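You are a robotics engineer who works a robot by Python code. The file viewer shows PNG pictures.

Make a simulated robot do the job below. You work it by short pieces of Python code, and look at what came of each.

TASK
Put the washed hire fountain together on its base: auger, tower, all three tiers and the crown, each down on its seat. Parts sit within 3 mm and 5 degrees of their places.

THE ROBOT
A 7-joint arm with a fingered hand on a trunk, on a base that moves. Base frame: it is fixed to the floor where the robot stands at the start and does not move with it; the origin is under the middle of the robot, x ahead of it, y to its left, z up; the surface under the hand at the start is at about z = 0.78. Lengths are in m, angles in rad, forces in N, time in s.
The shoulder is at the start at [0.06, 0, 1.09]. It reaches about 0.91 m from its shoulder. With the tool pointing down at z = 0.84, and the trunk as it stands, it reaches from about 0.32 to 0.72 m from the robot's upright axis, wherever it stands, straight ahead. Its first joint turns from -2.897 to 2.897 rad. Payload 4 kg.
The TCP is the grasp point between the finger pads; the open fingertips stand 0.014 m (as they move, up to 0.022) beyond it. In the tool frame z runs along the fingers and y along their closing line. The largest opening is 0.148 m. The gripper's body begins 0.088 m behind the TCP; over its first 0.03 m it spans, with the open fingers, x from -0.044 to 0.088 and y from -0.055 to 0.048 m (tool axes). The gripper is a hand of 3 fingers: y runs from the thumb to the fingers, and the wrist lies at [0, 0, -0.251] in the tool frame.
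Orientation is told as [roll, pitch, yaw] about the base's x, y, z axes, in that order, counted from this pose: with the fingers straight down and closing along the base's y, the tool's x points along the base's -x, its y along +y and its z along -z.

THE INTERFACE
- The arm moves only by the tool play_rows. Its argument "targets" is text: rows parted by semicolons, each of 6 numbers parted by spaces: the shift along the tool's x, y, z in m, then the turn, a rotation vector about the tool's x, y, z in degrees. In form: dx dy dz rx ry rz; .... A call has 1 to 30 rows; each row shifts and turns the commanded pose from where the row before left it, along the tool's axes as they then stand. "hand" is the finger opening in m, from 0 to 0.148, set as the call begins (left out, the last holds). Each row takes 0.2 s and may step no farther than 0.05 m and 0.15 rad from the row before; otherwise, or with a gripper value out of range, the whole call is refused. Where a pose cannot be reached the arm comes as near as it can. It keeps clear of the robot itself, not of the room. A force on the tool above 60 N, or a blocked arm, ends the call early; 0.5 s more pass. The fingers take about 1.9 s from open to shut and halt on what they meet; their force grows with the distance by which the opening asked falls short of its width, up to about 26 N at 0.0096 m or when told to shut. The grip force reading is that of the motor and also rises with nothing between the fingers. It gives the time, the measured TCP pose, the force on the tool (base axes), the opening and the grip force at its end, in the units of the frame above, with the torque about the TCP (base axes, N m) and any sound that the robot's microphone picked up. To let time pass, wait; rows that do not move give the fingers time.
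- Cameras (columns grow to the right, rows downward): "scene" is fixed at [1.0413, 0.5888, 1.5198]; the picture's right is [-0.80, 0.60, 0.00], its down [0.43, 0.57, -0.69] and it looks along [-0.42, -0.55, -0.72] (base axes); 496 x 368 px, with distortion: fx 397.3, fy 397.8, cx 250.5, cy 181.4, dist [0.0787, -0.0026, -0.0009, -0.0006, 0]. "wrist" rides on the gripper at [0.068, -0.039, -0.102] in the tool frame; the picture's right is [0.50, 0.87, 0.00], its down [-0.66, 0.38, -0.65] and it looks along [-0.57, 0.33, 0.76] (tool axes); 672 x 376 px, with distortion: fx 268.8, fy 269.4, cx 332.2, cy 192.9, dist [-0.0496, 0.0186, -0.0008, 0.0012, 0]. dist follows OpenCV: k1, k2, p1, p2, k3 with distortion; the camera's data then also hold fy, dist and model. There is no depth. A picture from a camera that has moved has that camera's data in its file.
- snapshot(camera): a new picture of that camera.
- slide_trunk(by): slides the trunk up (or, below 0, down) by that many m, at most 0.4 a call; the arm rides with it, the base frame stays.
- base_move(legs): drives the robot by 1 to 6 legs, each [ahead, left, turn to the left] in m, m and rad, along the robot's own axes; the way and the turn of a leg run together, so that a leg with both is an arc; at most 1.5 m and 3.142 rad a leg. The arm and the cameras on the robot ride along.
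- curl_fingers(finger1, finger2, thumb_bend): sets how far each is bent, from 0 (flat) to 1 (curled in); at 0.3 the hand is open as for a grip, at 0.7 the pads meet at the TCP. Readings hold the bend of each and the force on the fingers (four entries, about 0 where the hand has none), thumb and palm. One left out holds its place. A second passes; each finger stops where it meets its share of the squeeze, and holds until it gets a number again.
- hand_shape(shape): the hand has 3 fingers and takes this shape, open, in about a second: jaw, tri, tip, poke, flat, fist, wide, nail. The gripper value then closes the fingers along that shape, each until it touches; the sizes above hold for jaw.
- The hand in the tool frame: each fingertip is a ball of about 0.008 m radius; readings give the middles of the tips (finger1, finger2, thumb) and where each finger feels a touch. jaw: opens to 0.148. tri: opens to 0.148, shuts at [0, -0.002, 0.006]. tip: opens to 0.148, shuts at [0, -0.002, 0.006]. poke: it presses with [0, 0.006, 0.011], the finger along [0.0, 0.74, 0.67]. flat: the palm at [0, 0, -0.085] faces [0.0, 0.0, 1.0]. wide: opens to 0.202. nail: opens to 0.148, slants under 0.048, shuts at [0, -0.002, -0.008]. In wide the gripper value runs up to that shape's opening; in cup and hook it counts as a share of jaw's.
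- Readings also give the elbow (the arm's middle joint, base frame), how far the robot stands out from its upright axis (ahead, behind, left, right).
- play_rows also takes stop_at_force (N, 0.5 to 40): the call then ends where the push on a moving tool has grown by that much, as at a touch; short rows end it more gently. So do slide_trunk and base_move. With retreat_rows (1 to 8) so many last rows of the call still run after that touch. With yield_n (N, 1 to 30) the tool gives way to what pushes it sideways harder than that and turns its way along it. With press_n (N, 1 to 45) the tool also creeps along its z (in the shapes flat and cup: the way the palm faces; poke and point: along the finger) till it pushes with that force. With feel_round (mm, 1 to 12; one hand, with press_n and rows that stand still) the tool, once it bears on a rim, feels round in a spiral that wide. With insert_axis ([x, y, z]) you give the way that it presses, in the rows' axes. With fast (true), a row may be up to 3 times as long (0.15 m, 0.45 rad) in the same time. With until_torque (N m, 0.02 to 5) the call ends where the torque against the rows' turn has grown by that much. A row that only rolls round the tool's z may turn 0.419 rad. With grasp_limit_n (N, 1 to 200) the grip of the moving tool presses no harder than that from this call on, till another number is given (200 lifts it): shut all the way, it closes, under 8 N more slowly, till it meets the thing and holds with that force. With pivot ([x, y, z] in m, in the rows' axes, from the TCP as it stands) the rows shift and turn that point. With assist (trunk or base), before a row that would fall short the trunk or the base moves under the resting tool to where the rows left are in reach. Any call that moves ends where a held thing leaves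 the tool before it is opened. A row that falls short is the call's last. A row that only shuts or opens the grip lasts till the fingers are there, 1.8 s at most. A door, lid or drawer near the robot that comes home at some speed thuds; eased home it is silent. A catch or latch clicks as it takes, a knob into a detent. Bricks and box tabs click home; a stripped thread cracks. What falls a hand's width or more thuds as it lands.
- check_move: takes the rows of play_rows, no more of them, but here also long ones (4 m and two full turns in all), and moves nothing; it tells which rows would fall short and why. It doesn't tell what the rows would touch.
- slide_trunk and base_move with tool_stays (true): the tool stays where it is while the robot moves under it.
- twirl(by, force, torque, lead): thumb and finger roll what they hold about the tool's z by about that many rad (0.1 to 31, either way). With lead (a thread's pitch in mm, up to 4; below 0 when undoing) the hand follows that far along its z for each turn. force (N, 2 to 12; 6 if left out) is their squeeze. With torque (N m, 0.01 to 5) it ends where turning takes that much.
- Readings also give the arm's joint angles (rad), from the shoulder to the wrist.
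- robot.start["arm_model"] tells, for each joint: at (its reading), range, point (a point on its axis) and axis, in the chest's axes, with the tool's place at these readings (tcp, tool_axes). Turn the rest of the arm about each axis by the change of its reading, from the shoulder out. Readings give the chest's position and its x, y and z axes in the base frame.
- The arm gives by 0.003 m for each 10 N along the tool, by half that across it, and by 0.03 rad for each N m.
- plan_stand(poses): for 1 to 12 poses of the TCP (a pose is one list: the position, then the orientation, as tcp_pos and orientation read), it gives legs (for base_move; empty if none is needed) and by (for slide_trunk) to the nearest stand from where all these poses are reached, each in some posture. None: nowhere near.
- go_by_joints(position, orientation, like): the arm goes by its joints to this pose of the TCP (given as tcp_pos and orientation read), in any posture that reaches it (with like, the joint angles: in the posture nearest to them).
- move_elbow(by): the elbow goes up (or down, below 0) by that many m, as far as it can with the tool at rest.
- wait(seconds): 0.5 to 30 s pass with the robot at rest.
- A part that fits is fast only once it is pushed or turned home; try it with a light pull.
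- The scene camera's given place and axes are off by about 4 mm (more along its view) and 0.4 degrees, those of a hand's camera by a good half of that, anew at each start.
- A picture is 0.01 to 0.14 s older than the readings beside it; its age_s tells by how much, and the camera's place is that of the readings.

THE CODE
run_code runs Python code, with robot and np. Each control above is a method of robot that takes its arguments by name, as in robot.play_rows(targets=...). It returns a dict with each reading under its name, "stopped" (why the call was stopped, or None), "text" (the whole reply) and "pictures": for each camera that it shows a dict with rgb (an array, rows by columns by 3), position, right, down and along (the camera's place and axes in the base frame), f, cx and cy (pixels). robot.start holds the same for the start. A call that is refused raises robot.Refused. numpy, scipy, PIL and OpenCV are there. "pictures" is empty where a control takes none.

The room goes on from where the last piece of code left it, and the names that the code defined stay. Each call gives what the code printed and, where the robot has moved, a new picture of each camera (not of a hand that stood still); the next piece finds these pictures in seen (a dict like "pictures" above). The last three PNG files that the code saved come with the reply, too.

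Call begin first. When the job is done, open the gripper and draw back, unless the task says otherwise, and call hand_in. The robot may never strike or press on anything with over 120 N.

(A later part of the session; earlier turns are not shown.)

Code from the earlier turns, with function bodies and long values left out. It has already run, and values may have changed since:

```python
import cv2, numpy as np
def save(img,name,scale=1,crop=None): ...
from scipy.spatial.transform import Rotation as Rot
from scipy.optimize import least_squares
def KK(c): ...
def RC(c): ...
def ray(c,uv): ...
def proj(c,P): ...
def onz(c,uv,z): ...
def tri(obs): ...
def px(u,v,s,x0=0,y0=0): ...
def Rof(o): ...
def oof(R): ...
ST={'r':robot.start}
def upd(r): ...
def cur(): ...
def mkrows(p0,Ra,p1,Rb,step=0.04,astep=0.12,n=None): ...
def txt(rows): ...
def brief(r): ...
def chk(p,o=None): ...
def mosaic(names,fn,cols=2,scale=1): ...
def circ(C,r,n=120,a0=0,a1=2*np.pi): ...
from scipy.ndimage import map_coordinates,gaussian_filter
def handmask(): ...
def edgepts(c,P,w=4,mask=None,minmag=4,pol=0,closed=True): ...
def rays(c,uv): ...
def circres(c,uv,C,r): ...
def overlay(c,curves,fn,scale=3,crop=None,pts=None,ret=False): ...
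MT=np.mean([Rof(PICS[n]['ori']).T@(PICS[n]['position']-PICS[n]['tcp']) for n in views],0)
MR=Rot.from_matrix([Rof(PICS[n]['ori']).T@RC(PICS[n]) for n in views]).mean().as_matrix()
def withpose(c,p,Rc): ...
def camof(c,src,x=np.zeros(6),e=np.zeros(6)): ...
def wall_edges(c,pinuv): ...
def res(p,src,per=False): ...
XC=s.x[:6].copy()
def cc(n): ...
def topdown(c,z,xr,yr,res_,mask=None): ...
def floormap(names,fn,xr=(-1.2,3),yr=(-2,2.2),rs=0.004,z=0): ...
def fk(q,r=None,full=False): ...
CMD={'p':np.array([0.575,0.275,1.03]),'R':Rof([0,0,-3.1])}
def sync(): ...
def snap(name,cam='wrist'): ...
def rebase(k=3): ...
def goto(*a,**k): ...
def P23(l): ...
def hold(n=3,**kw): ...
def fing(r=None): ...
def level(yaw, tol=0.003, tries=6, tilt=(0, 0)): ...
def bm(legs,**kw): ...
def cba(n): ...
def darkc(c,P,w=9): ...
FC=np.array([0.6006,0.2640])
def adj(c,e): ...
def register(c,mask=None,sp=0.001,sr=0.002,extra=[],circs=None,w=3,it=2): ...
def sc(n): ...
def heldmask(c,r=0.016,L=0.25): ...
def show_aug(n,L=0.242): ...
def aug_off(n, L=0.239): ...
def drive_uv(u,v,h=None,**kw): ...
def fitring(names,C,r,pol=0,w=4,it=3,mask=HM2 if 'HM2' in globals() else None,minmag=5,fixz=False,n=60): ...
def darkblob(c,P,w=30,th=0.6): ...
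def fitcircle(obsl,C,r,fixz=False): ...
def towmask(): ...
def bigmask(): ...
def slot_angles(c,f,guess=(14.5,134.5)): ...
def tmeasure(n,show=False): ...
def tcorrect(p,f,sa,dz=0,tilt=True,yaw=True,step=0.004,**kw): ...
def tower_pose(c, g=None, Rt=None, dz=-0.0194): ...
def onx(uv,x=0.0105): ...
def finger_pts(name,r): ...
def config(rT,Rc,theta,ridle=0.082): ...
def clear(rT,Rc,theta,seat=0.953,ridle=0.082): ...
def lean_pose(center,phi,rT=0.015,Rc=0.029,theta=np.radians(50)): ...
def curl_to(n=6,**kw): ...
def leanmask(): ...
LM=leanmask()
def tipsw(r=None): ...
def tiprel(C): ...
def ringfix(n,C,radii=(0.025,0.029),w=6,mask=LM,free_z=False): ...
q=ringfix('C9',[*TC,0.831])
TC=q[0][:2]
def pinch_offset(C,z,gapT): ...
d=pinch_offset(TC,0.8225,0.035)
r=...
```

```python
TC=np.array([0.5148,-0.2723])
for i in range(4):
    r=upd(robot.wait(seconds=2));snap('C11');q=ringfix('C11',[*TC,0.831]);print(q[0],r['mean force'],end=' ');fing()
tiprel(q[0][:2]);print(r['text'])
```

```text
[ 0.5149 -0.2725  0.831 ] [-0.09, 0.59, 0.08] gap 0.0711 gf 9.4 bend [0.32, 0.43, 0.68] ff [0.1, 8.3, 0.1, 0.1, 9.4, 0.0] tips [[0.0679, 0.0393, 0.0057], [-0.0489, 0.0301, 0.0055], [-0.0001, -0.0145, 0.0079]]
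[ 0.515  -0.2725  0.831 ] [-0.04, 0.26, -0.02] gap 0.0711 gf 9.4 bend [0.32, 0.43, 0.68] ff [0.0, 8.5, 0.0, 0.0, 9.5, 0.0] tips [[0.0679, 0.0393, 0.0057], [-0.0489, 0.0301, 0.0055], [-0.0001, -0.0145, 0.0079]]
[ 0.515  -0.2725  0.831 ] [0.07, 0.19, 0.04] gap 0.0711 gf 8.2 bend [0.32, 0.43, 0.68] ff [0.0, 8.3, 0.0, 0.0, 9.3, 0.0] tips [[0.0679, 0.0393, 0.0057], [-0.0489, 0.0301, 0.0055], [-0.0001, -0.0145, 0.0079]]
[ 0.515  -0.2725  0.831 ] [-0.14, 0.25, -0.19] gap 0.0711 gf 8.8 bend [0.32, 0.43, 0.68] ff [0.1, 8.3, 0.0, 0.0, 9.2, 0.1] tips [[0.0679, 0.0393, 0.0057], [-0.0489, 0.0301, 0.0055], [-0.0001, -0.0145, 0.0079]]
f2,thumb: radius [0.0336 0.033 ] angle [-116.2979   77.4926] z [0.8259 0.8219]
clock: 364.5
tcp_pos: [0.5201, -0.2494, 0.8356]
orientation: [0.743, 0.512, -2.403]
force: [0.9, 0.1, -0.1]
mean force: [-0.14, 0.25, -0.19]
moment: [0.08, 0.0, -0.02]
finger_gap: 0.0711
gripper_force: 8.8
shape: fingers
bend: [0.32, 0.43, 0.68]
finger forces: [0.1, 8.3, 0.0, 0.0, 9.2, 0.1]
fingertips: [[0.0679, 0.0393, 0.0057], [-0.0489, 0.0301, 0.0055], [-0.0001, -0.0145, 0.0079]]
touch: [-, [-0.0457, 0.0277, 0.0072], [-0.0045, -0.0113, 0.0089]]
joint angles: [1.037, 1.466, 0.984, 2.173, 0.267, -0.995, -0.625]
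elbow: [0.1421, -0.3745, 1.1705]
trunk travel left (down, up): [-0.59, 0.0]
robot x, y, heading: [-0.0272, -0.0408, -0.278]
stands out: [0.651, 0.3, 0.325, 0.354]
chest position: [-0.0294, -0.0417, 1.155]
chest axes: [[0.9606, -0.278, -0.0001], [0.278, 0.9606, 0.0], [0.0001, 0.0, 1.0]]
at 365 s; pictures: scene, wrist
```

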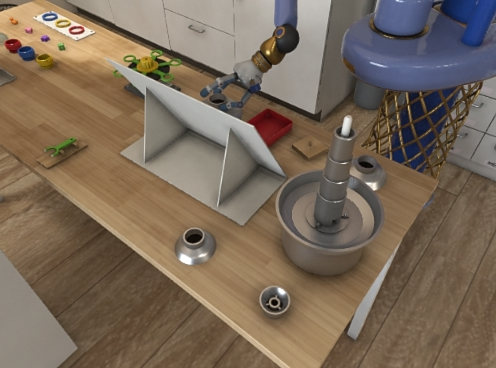

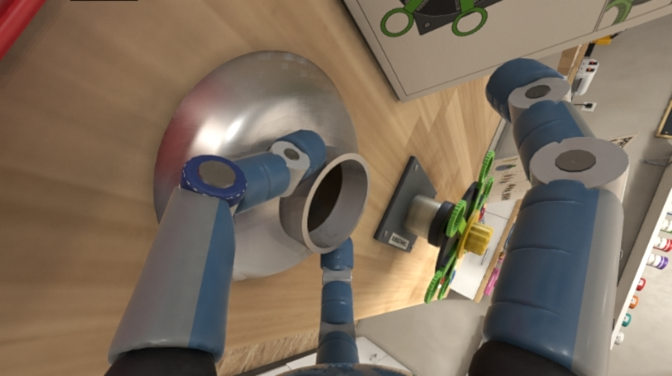

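```python
def circn(C,nv,r,n=72):
    nv=nv/np.linalg.norm(nv);a=np.cross([0,1.,0],nv);a/=np.linalg.norm(a);b=np.cross(nv,a);t=np.linspace(0,2*np.pi,n,endpoint=False)
    return C+r*(np.outer(np.cos(t),a)+np.outer(np.sin(t),b))
def cres(c,uv,C,nv,r):
    nv=nv/np.linalg.norm(nv);d=rays(c,uv);o=c['position'];Q=o+d*(((C-o)@nv)/(d@nv))[:,None]-C
    e=Q/np.linalg.norm(Q,axis=1)[:,None];t=np.cross(nv,e);P=C+r*e
    p=proj(c,P);tt=proj(c,P+1e-4*t)-p;tt/=np.linalg.norm(tt,axis=1)[:,None]
    return (uv-p)[:,0]*tt[:,1]-(uv-p)[:,1]*tt[:,0]
def tier_fit(c,x0,model,mask=LM,ws=(5,3,2,1.5)):
    x=np.array(x0,float)
    def parts(x):
        nv=np.array([x[3],x[4],1.]);nv/=np.linalg.norm(nv);return [(x[:3]+nv*h,nv,r) for r,h in model]
    for w in ws:
        E=[]
        for C,nv,r in parts(x):
            P=circn(C,nv,r);uv,idx=edgepts(c,P,w=w,mask=mask,minmag=3)
            if r>0.04 and len(idx):
                dd=c['position']-C;dd-=nv*(dd@nv);dd/=np.linalg.norm(dd);k=((P[idx]-C)@dd)/r>-0.1;uv=uv[k]
            E.append(uv)
        f=lambda x:np.concatenate([cres(c,uv,*p_) for uv,p_ in zip(E,parts(x)) if len(uv)])
        s_=least_squares(f,x,x_scale=[.001]*3+[.02]*2,loss='soft_l1',f_scale=0.3);x=s_.x
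    return x,np.median(abs(s_.fun)),[len(e) for e in E],[circn(*p_,48) for p_ in parts(x)]
c=cc('C11');uv,idx=edgepts(c,circ([0.515,-0.2725,0.783],0.073,90),w=6,mask=LM|(np.arange(672)[None,:]>300),minmag=3)
s_=least_squares(lambda q:circres(c,uv,[0.515,-0.2725,q[1]],q[0]),[0.073,0.783],x_scale=0.001,loss='soft_l1',f_scale=0.3);print(s_.x,np.median(abs(s_.fun)))
MODC=[(0.025,0),(0.029,0),(s_.x[0],s_.x[1]-0.831)]
x,m,k,cv=tier_fit(c,[0.515,-0.2725,0.831,0,0],MODC);print(x,m,k)
r=goto(CMD['p']+[0,0,0.006],None,step=0.002);r=upd(robot.wait(seconds=1.5));print(r['mean force']);fing();snap('C12')
x,m,k,cv=tier_fit(cc('C12'),x+[0,0,0.005,0,0],MODC);print(x,m,k)
overlay(cc('C12'),cv,'a.png',4,(130,30,420,310))
```

```text
[0.0737 0.7815] 0.1556960506208403
[ 0.515  -0.2725  0.8309  0.0037 -0.001 ] 0.3612289905635754 [51, 45, 25]
t 365.5 pos [ 0.519  -0.2498  0.8397] ori [ 0.743  0.51  -2.403] F [0.9, -0.7, -1.4] M [0.01, -0.01, 0.02] gap 0.0715 gf 7.1 stopped None
   fk [ 0.5199 -0.2504  0.8393] [ 0.7397  0.5074 -2.4041] q [1.037, 1.452, 0.991, 2.18, 0.281, -0.995, -0.625]
[-0.07, 0.11, -1.24]
gap 0.0715 gf 8.2 bend [0.32, 0.43, 0.68] ff [0.0, 7.3, 0.1, 0.0, 7.4, 0.0] tips [[0.0679, 0.0393, 0.0057], [-0.0489, 0.0301, 0.0055], [0.0003, -0.0151, 0.0071]]
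[ 0.514  -0.2726  0.8357  0.0274  0.0132] 0.3095810904887386 [51, 42, 23]
at 367 s; pictures: scene, wrist, a.png
```

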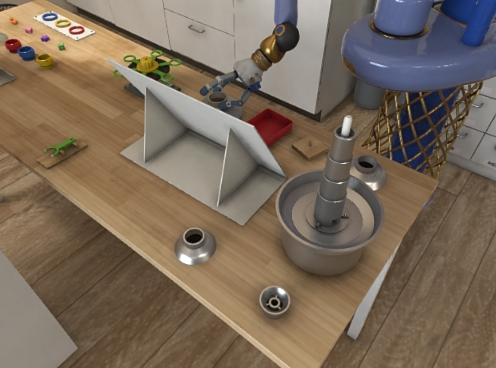

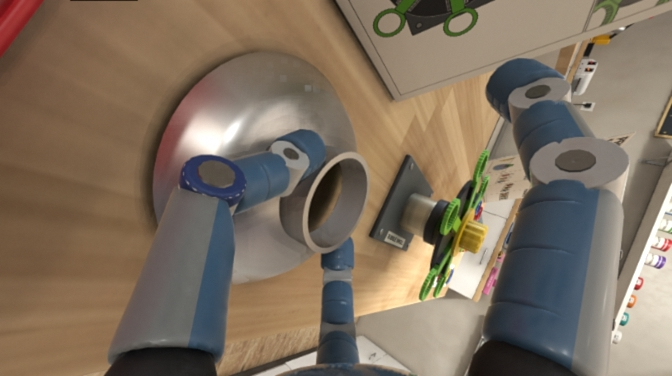

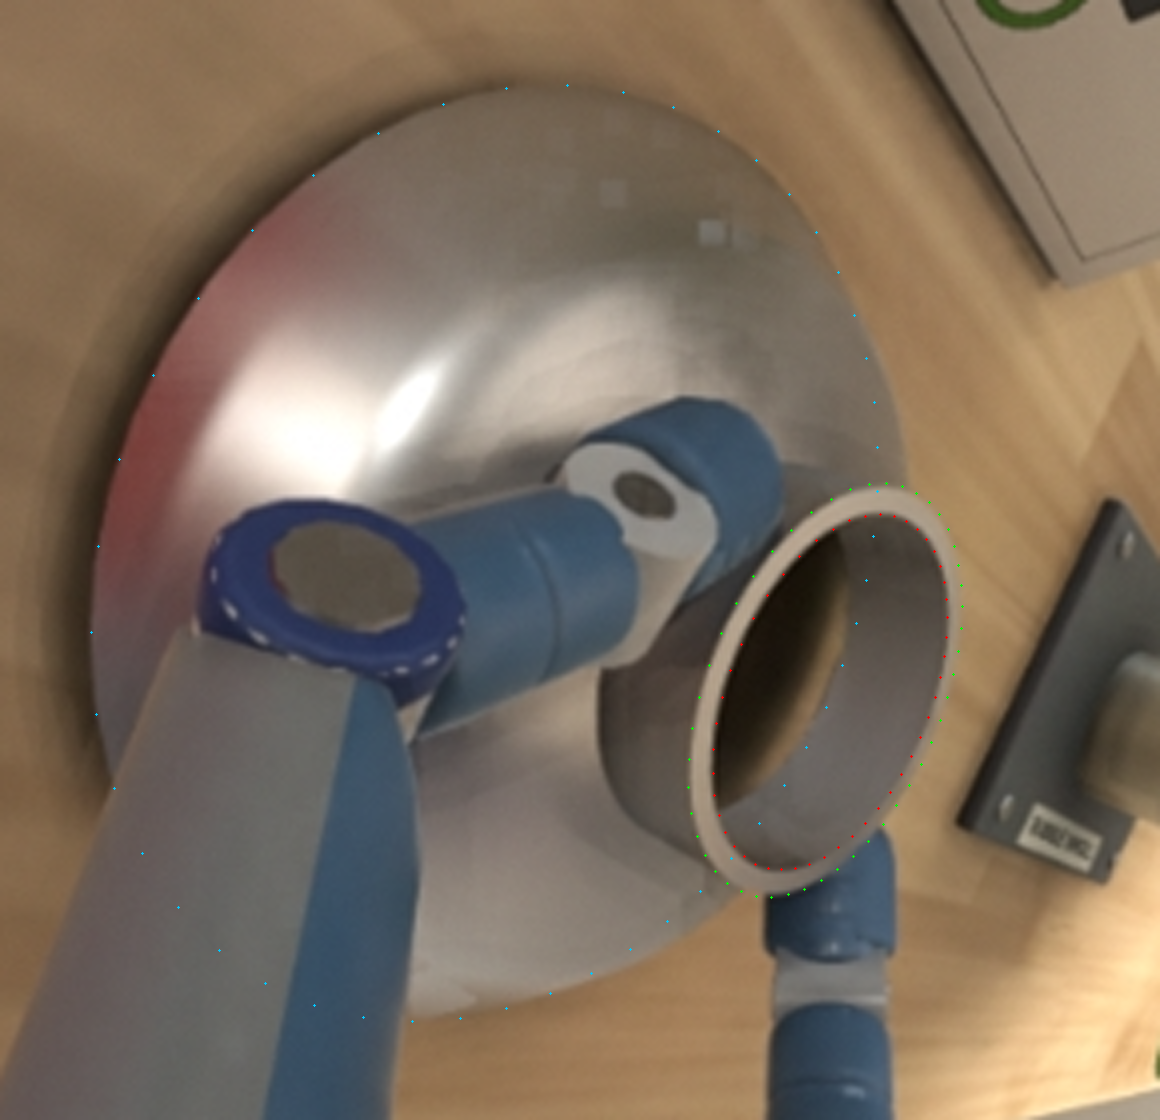

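```python
def tier_meas(n,model,reg=False,quiet=False):
    snap(n);c=cc(n);Rt=RC(c)@(Rot.from_rotvec(XC[3:]).as_matrix()@MR).T;pt=c['position']-Rt@(MT+XC[:3])
    C=pt+Rt@ST['tierC'];nv=Rt@ST['tierN'];nv=nv/nv[2]
    x,m,k,cv=tier_fit(c,[*C,nv[0],nv[1]],model,ws=(4,2,1.5))
    nv=np.array([x[3],x[4],1.]);ST['tierC']=Rt.T@(x[:3]-pt);ST['tierN']=Rt.T@nv/np.linalg.norm(nv)
    if not quiet:print(n,'top',x[:3],'tilt deg',np.round(np.degrees(x[3:]),1),round(m,2),k,'in hand',ST['tierC'],ST['tierN'],'ff',ST['r']['finger forces'][1],ST['r']['finger forces'][4])
    return x,cv
c=cc('C12');Rt=Rof(c['ori']);ST['tierC']=Rt.T@(x[:3]-c['tcp']);ST['tierN']=Rt.T@np.array([x[3],x[4],1])
r=goto(CMD['p']+[0,0,0.008],None,step=0.003,quiet=True);x,cv=tier_meas('C13',MODC)
p0=CMD['p'].copy()
for i in range(3):
    r=goto(p0+[-0.03,0,0.0],None,step=0.015,quiet=True);r=goto(p0,None,step=0.015,quiet=True);r=upd(robot.wait(seconds=4));x,cv=tier_meas('C13',MODC)
fing()
```

```text
C13 top [ 0.515  -0.2733  0.8444] tilt deg [1.7 0.4] 0.36 [38, 37, 21] in hand [-0.0182  0.0134  0.0052] [ 0.5088  0.5923 -0.6248] ff 7.5 7.4
C13 top [ 0.5145 -0.2728  0.8444] tilt deg [1.9 0.9] 0.27 [51, 42, 22] in hand [-0.0177  0.0134  0.0046] [ 0.5173  0.586  -0.6237] ff 7.4 7.3
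C13 top [ 0.5153 -0.2723  0.8449] tilt deg [2.1 0.8] 0.28 [51, 43, 21] in hand [-0.0177  0.0134  0.0047] [ 0.5184  0.5873 -0.6216] ff 7.4 7.3
C13 top [ 0.5147 -0.2725  0.8455] tilt deg [2.3 0.8] 0.28 [51, 44, 22] in hand [-0.0177  0.0134  0.0048] [ 0.5201  0.5883 -0.6191] ff 7.4 7.3
gap 0.0715 gf 7.8 bend [0.32, 0.43, 0.68] ff [0.0, 7.4, 0.0, 0.0, 7.3, 0.0] tips [[0.0679, 0.0393, 0.0057], [-0.0489, 0.0301, 0.0055], [0.0003, -0.0151, 0.0071]]
at 386 s; pictures: scene, wrist
```

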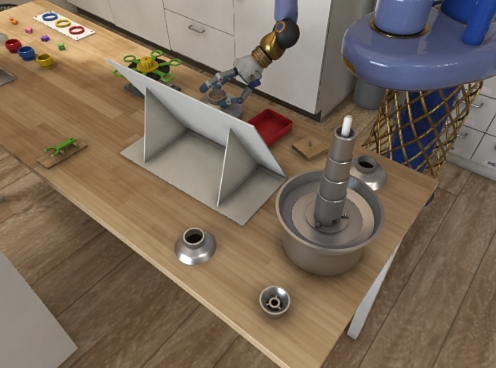

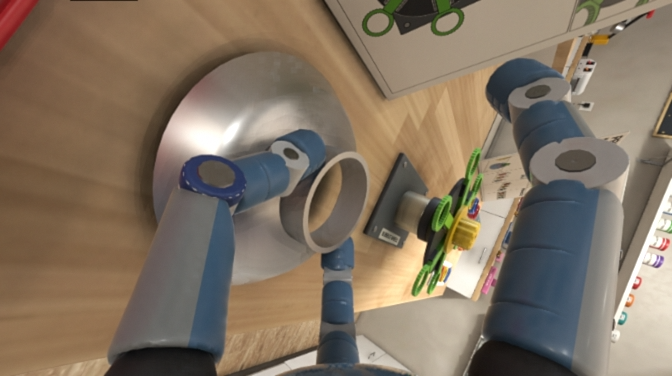

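```python
def tier_target(x,target,dphi=0,level=True):
    nv=np.array([x[3],x[4],1.]);nv/=np.linalg.norm(nv)
    Rl=Rot.from_rotvec(np.cross(nv,[0,0,1.])).as_matrix() if level else np.eye(3)
    Rd=Rot.from_rotvec([0,0,dphi]).as_matrix()@Rl;t=np.array(ST['r']['tcp_pos'])
    return CMD['p']+np.array(target)-(t+Rd@(x[:3]-t)),Rd@CMD['R']
p,R=tier_target(x,[0.51,-0.25,1.0]);r=goto(p,R,step=0.015);x,cv=tier_meas('C14',MODC)
p,R=tier_target(x,[0.54,-0.12,1.195],np.radians(10));chk(p,R);r=goto(p,R,step=0.015);x,cv=tier_meas('C14',MODC)
p,R=tier_target(x,[*FC,1.195],np.radians(30));rr=chk(p,R)
```

```text
t 389.0 pos [ 0.5156 -0.2274  1.0025] ori [ 0.762  0.542 -2.394] F [-0.8, 0.0, -0.7] M [0.03, -0.02, -0.01] gap 0.0715 gf 7.3 stopped None
   fk [ 0.5157 -0.2278  1.0023] [ 0.7611  0.5399 -2.3961] q [1.141, 1.045, 1.333, 2.358, 0.728, -0.932, -0.649]
C14 top [ 0.5116 -0.2501  0.9986] tilt deg [0.5 0.3] 0.23 [49, 44, 22] in hand [-0.0175  0.0135  0.005 ] [ 0.5234  0.5896 -0.6152] ff 7.3 7.2
every row is in reach
fingertips at the last pose, as now bent (base frame): [[0.593, -0.083, 1.257], [0.53, -0.155, 1.19], [0.54, -0.089, 1.189]]
t 392.7 pos [ 0.5417 -0.0983  1.199 ] ori [ 0.761  0.553 -2.224] F [0.2, -0.5, -1.6] M [0.02, -0.01, 0.04] gap 0.0715 gf 7.3 stopped None
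   fk [ 0.5414 -0.0991  1.1992] [ 0.7613  0.556  -2.227 ] q [1.166, 0.695, 1.857, 2.155, 1.524, -0.848, -1.066]
C14 top [ 0.541  -0.1212  1.1943] tilt deg [ 1.  -0.4] 0.25 [49, 48, 26] in hand [-0.0175  0.0135  0.0055] [ 0.5305  0.598  -0.6008] ff 7.1 7.0
every row is in reach
fingertips at the last pose, as now bent (base frame): [[0.621, 0.326, 1.258], [0.605, 0.231, 1.191], [0.58, 0.293, 1.189]]
at 393 s; pictures: scene, wrist
```

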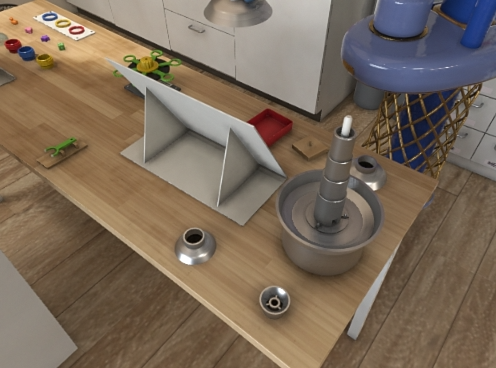

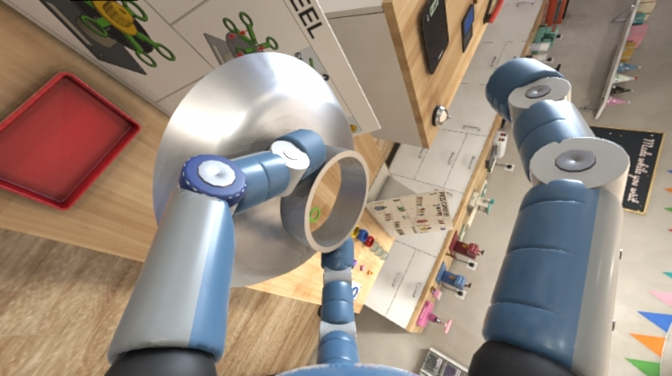

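```python
print(ST['r']['elbow'])
r=goto(p,R,step=0.018);x,cv=tier_meas('C15',MODC);snap('C15s','scene')
print(r['elbow'],np.array(fk(r['joint angles'],r,True)[2])[3:])
ax=[[*FC,z] for z in np.arange(0.872,1.2,0.01)]
overlay(cc('C15'),cv+[ax],'a.png',2.3);overlay(sc('C15s'),cv+[ax],'b.png',6,(280,10,430,180))
```

```text
[0.0879, -0.2573, 1.4155]
t 398.3 pos [0.5882 0.2845 1.2023] ori [ 0.783  0.565 -1.688] F [-0.4, -0.3, -0.1] M [0.04, -0.02, 0.0] gap 0.0715 gf 6.8 stopped None
   fk [0.5887 0.2847 1.2015] [ 0.7821  0.5644 -1.6875] q [-0.021, 0.78, 1.391, 1.646, 1.477, -0.899, -1.154]
C15 top [0.6004 0.2651 1.1971] tilt deg [1.7 0.6] 0.29 [44, 32, 23] in hand [-0.0172  0.0136  0.0061] [ 0.5466  0.6101 -0.5737] ff 6.9 6.8
[0.2713, -0.0836, 1.3873] [[ 0.2716 -0.0856  1.3842]
 [ 0.3309  0.0064  1.3912]
 [ 0.4022  0.2107  1.3518]
 [ 0.4543  0.2314  1.3099]]
at 398 s; pictures: scene, wrist, a.png, b.png
```

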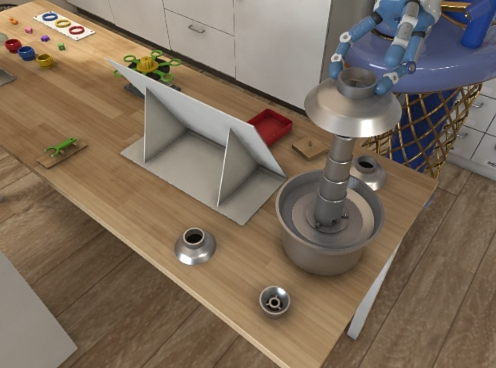

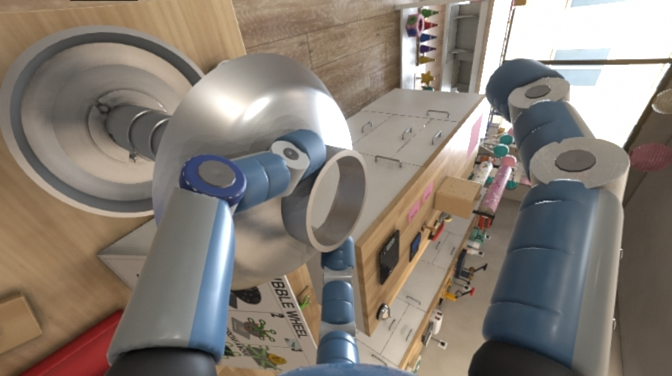

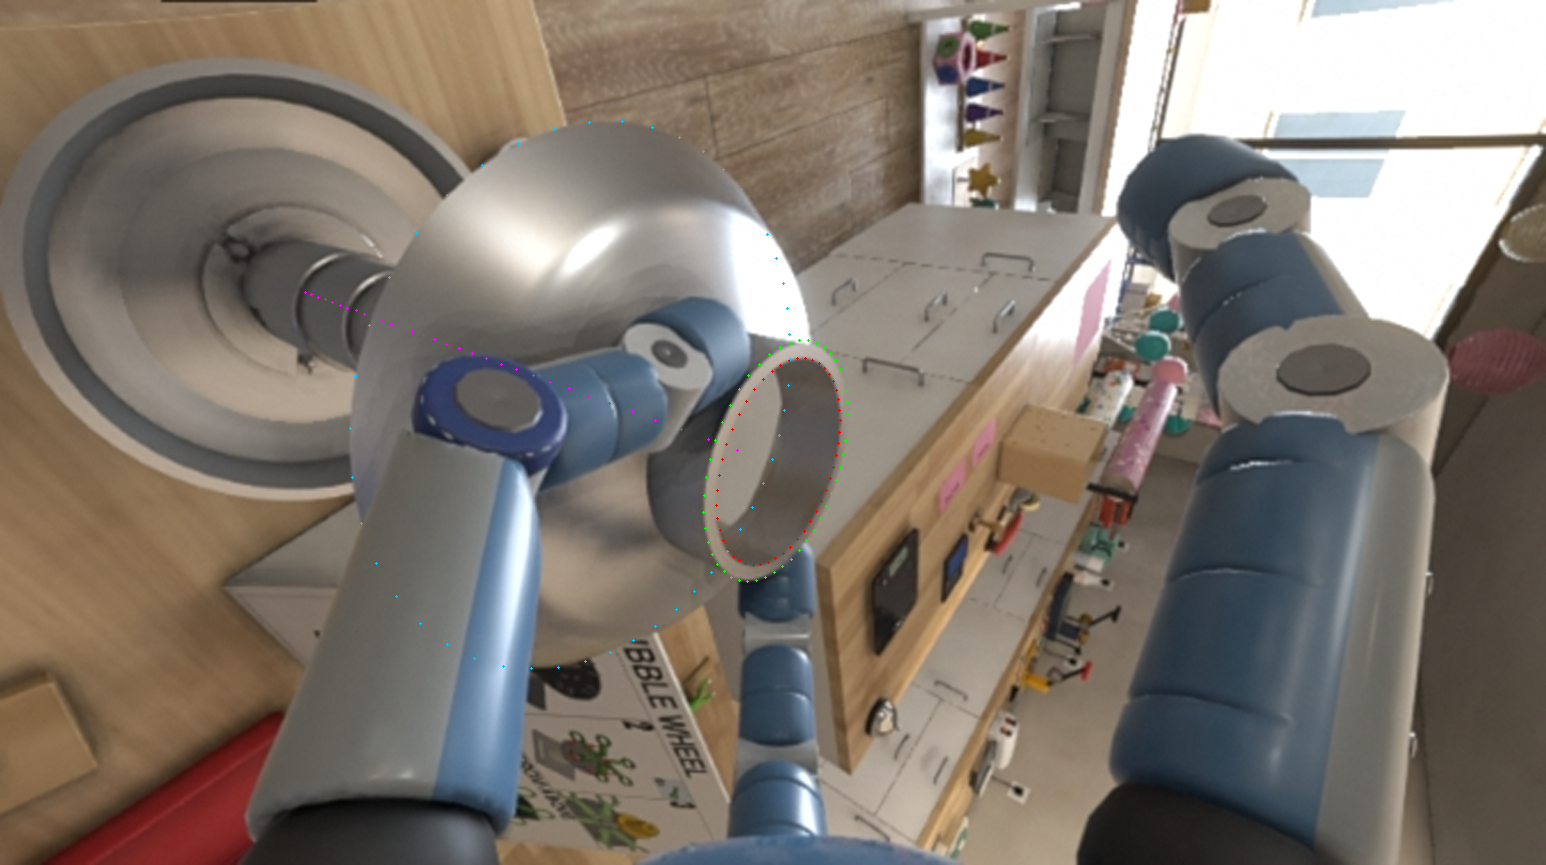

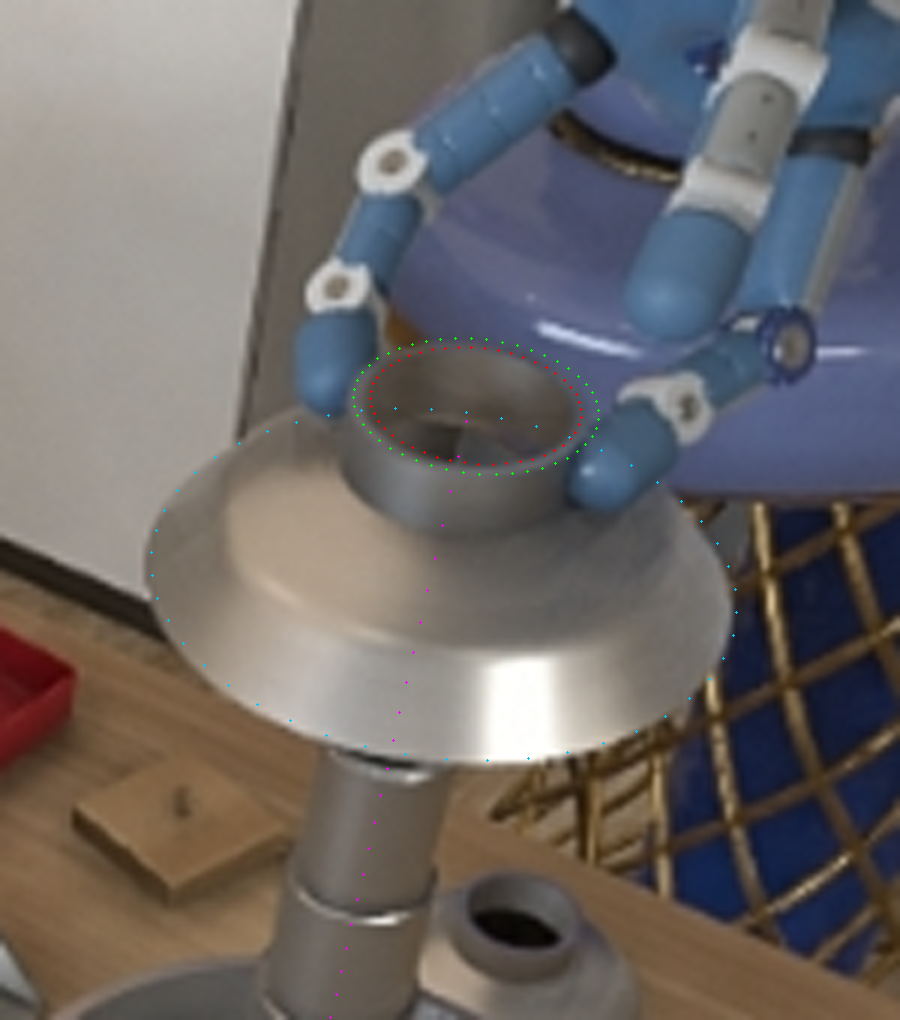

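```python
TAX=np.array([0.6007,0.2644])
p,R=tier_target(x,[*TAX,1.13]);r=goto(p,R,step=0.01,stop_at_force=3);x,cv=tier_meas('C16',MODC)
if not r['stopped']:
    p,R=tier_target(x,[*TAX,1.075]);r=goto(p,R,step=0.01,stop_at_force=3);x,cv=tier_meas('C16',MODC)
snap('C16s','scene');ax=[circ([*TAX,1.094],0.015,30),circ([*TAX,1.125],0.004,12)]
overlay(cc('C16'),cv+ax,'a.png',4,(130,30,480,310));overlay(sc('C16s'),cv+ax,'b.png',6,(270,70,420,220))
```

```text
t 401.4 pos [0.5885 0.2851 1.1348] ori [ 0.816  0.579 -1.671] F [-0.5, -0.6, -1.3] M [0.01, 0.03, 0.02] gap 0.0715 gf 6.8 stopped None
   fk [0.5895 0.2847 1.1347] [ 0.8139  0.5807 -1.6719] q [-0.049, 0.833, 1.276, 1.773, 1.229, -0.841, -0.897]
C16 top [0.6004 0.2652 1.1299] tilt deg [0.3 0.1] 0.23 [43, 29, 23] in hand [-0.0172  0.0137  0.0062] [ 0.5493  0.6125 -0.5684] ff 7.0 6.8
t 404.2 pos [0.589  0.2825 1.0799] ori [ 0.826  0.581 -1.662] F [0.1, 0.4, -1.1] M [0.02, -0.01, -0.02] gap 0.0715 gf 6.2 stopped None
   fk [0.5885 0.2825 1.0795] [ 0.8272  0.5817 -1.6647] q [-0.075, 0.918, 1.206, 1.836, 1.031, -0.859, -0.74]
C16 top [0.601  0.2632 1.0743] tilt deg [0.2 0.2] 0.3 [37, 30, 23] in hand [-0.0172  0.0137  0.0062] [ 0.5519  0.615  -0.5632] ff 6.9 6.8
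at 404 s; pictures: scene, wrist, a.png, b.png
```

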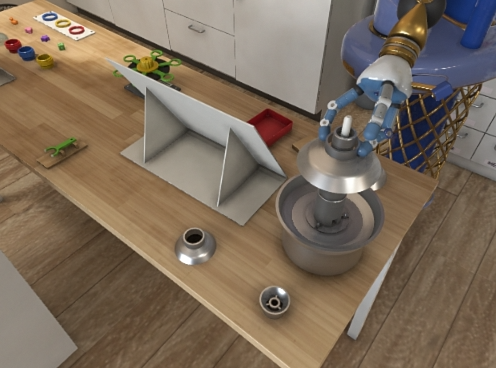

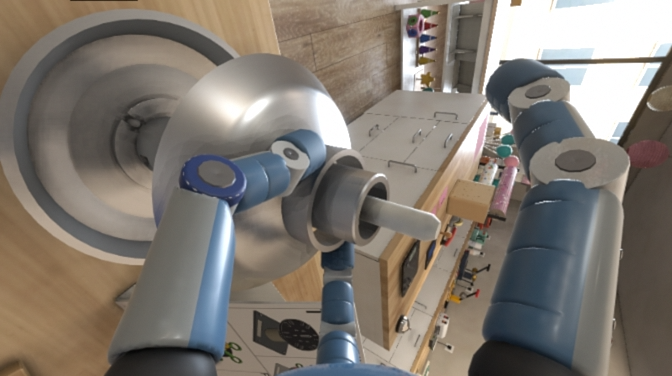

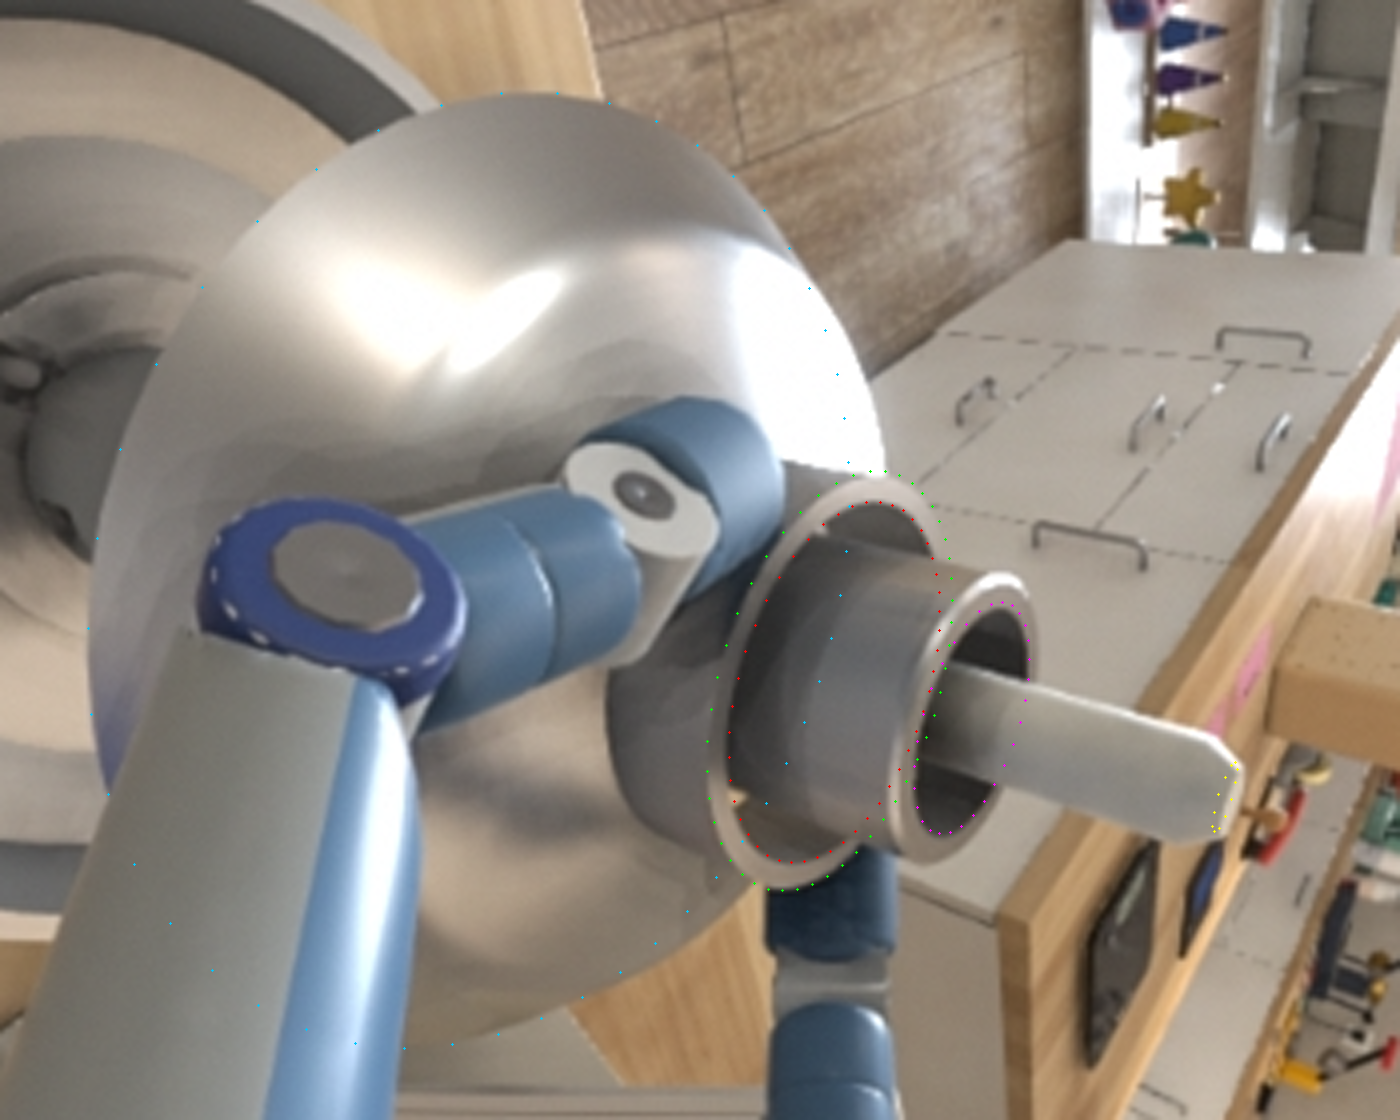

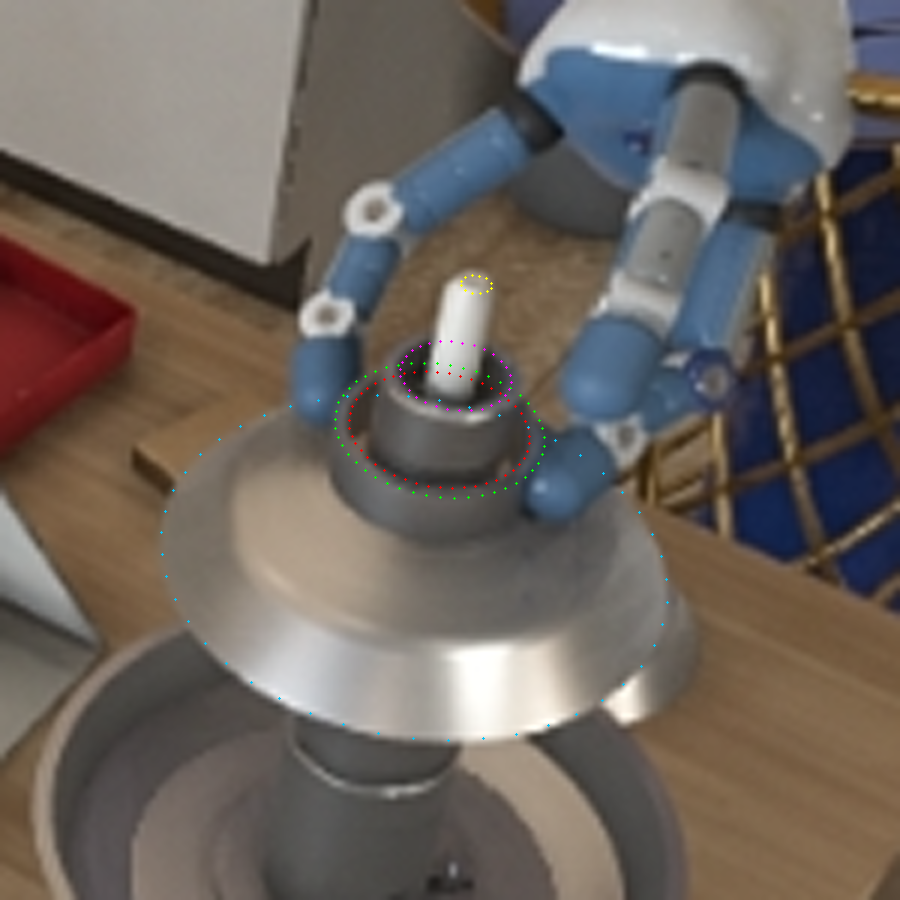

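```python
def hand_clear():
    r=ST['r'];t=np.array(r['tcp_pos']);R=Rof(r['orientation']);rs=np.linalg.norm(np.array(r['fingertips'])[:,:2],axis=1)
    out={}
    for nm,rr in zip(('f1','f2','th'),rs):
        P=finger_pts(nm,rr);X=np.array([t+R@p for p,_ in P]);out[nm]=round((np.linalg.norm(X[:,:2]-TAX,axis=1)-[q for _,q in P]).min(),4)
    X=np.array([t+R@[0.048*np.cos(a),0.048*np.sin(a),-0.085] for a in np.arange(0,6.28,0.1)]);out['palm']=round(np.linalg.norm(X[:,:2]-TAX,axis=1).min(),4);print('distance from axis',out)
hand_clear()
p,R=tier_target(x,[*TAX,1.024],level=False);r=goto(p,R,step=0.005,stop_at_force=2.5);x,cv=tier_meas('C17',MODC)
if not r['stopped']:
    p,R=tier_target(x,[*TAX,1.020],level=True);r=goto(p,R,step=0.005,stop_at_force=2.5);x,cv=tier_meas('C17',MODC)
snap('C17s','scene');ax=[circ([*TAX,1.094],0.015,30),circ([*TAX,1.04],0.021,30)]
overlay(cc('C17'),cv+ax,'a.png',4,(200,30,560,330));overlay(sc('C17s'),cv+ax,'b.png',6,(270,80,420,230))
```

```text
distance from axis {'f1': np.float64(0.0308), 'f2': np.float64(0.0267), 'th': np.float64(0.024), 'palm': np.float64(0.0488)}
t 406.9 pos [0.5866 0.2851 1.0275] ori [ 0.826  0.581 -1.665] F [0.3, 0.1, -1.7] M [0.04, 0.0, -0.01] gap 0.0715 gf 6.2 stopped None
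   fk [0.5879 0.2846 1.0283] [ 0.8263  0.5823 -1.6644] q [-0.113, 1.021, 1.143, 1.854, 0.873, -0.894, -0.635]
C17 top [0.6    0.2661 1.023 ] tilt deg [ 0.7 -0.1] 0.29 [35, 30, 24] in hand [-0.0177  0.0136  0.007 ] [ 0.548   0.6239 -0.5571] ff 6.8 6.8
t 407.7 pos [0.5883 0.2843 1.0252] ori [ 0.846  0.581 -1.653] F [0.4, -0.4, -2.1] M [0.04, -0.03, 0.0] gap 0.0715 gf 7.2 stopped None
   fk [0.5866 0.2826 1.0255] [ 0.8439  0.5803 -1.6556] q [-0.106, 1.04, 1.152, 1.864, 0.84, -0.918, -0.63]
C17 top [0.6001 0.2651 1.0217] tilt deg [-0.9  0.6] 0.23 [29, 26, 24] in hand [-0.0168  0.0136  0.006 ] [ 0.557   0.6107 -0.5628] ff 6.8 6.7
at 408 s; pictures: scene, wrist, a.png, b.png
```

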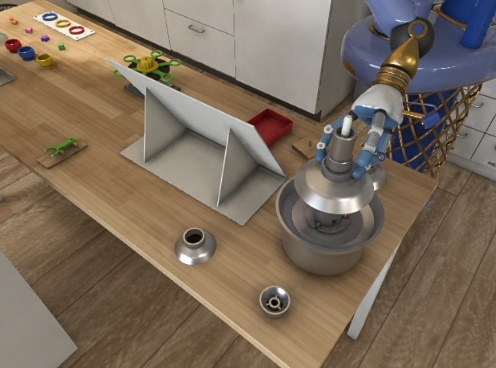

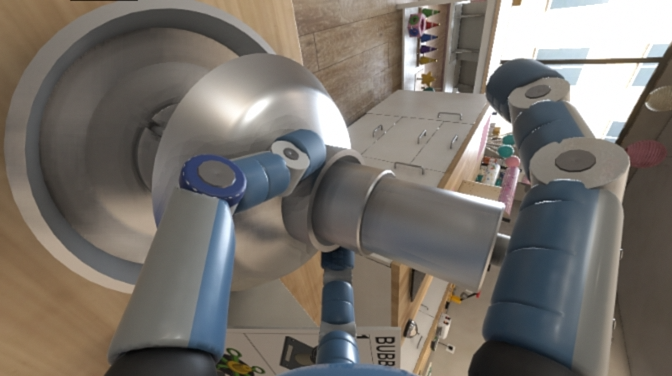

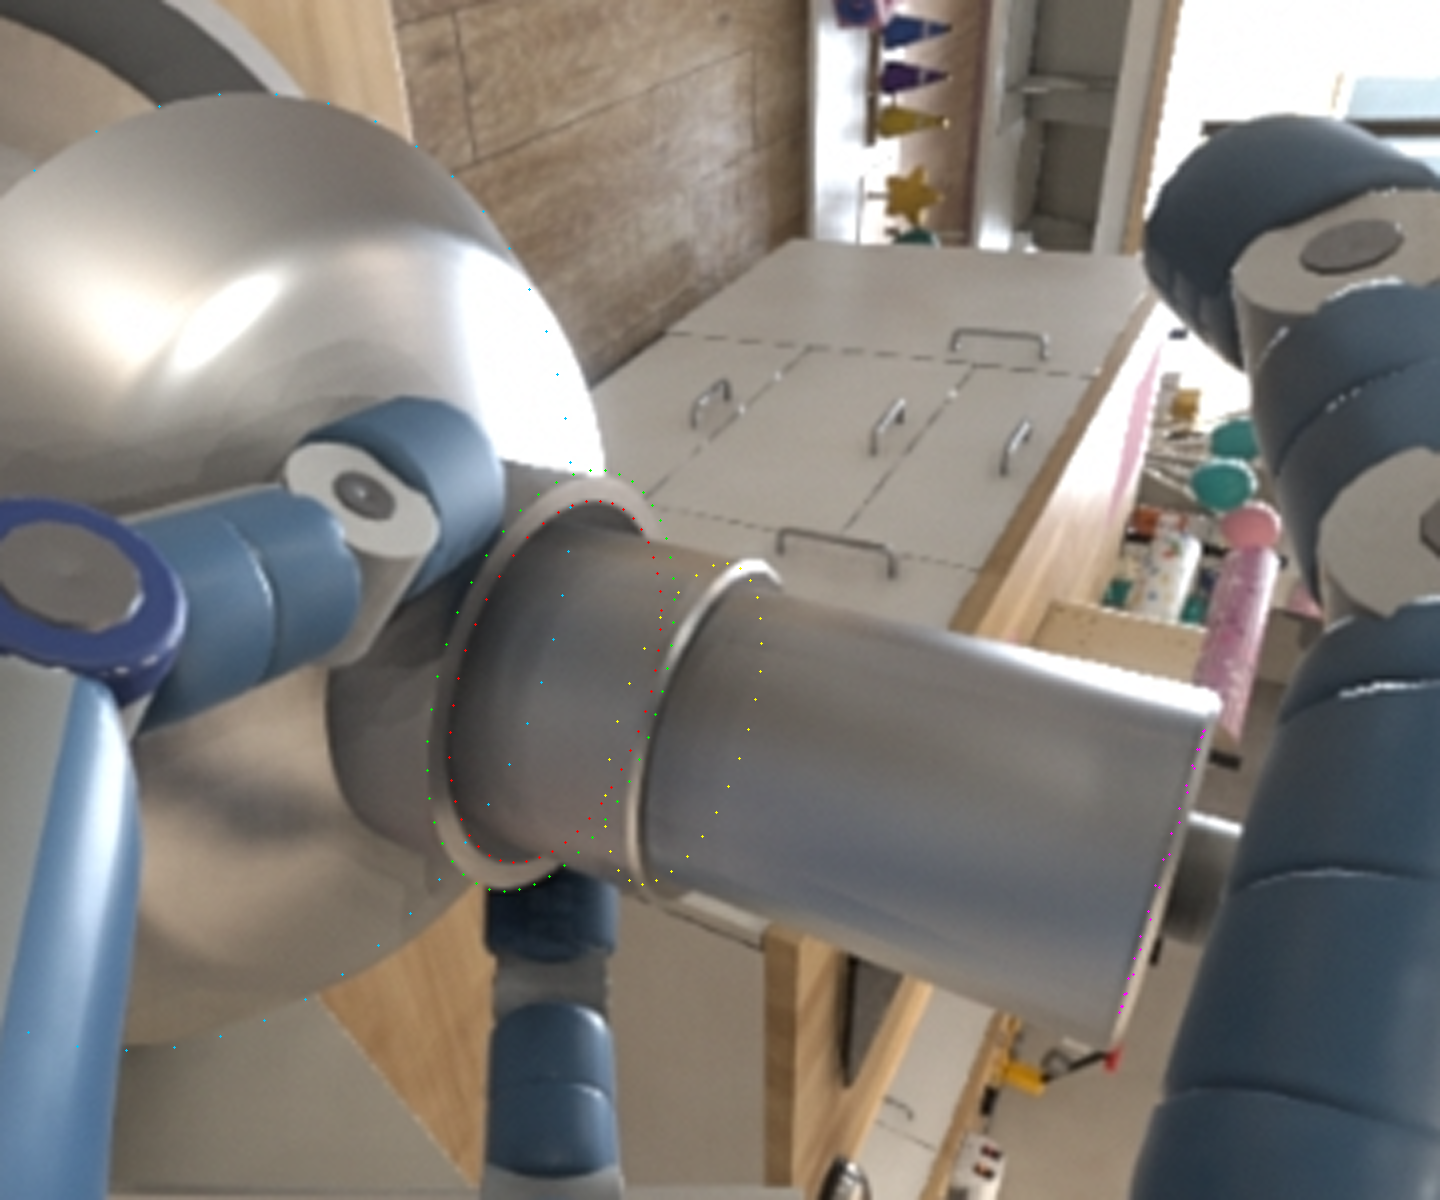

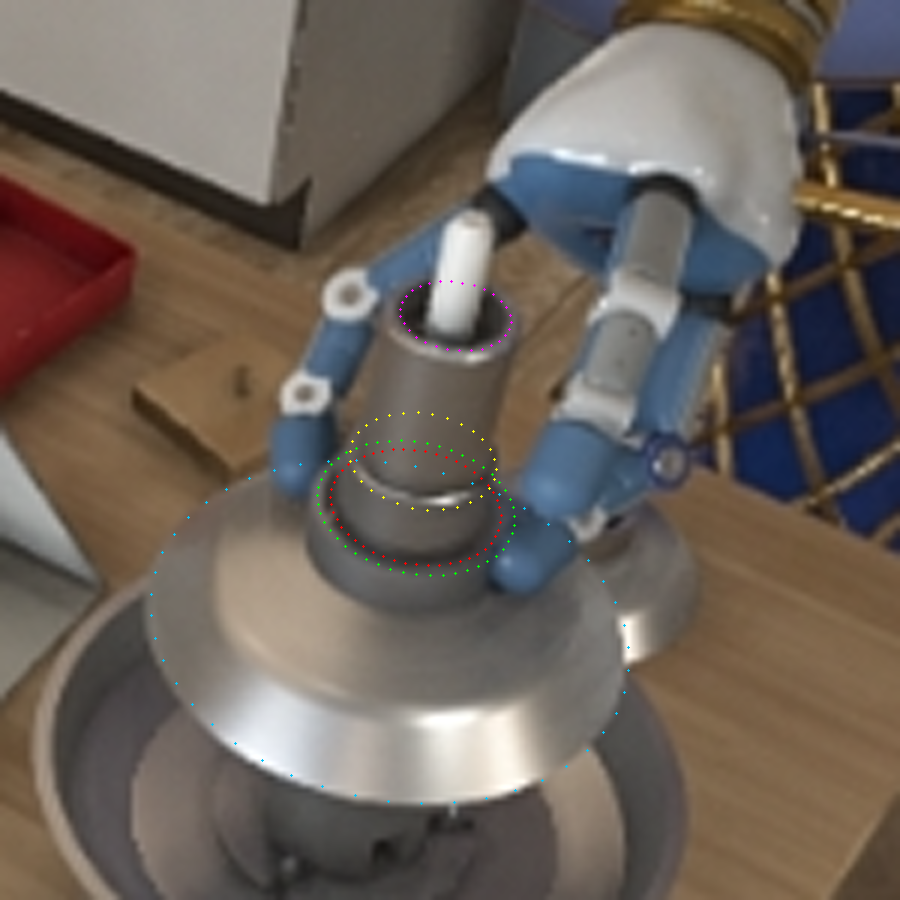

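```python
p,R=tier_target(x,[*TAX,0.99],level=False);r=goto(p,R,step=0.0015,stop_at_force=2.2);r2=upd(robot.wait(seconds=0.6));print(r2['mean force']);x,cv=tier_meas('C18',MODC)
if not r['stopped']:
    p,R=tier_target(x,[*TAX,0.955],level=False);r=goto(p,R,step=0.0015,stop_at_force=2.2);r2=upd(robot.wait(seconds=0.6));print(r2['mean force']);x,cv=tier_meas('C18',MODC)
snap('C18s','scene');ax=[circ([*TAX,0.997],0.0235,30),circ([*TAX,1.043],0.021,30)]
overlay(cc('C18'),cv+ax,'a.png',4,(200,30,560,330));overlay(sc('C18s'),cv+ax,'b.png',6,(270,100,420,250))
```

```text
SYNC 
t 409.3 pos [0.5886 0.2833 1.0221] ori [ 0.846  0.581 -1.653] F [0.5, 0.6, -1.3] M [0.05, 0.04, 0.02] gap 0.0715 gf 7.1 stopped stopped in row 6: the force on the tool changed by as much as was asked; the commanded pose now lies on the row's line, as far along as the tool got
   fk [0.587  0.282  1.0222] [ 0.8466  0.5817 -1.6555] q [-0.108, 1.045, 1.145, 1.866, 0.826, -0.92, -0.618]
[-0.44, 0.79, -1.37]
C18 top [0.6009 0.2632 1.0166] tilt deg [2.3 0.8] 0.29 [24, 28, 22] in hand [-0.0173  0.0135  0.0071] [ 0.5632  0.6431 -0.5189] ff 6.8 7.6
at 410 s; pictures: scene, wrist, a.png, b.png
```

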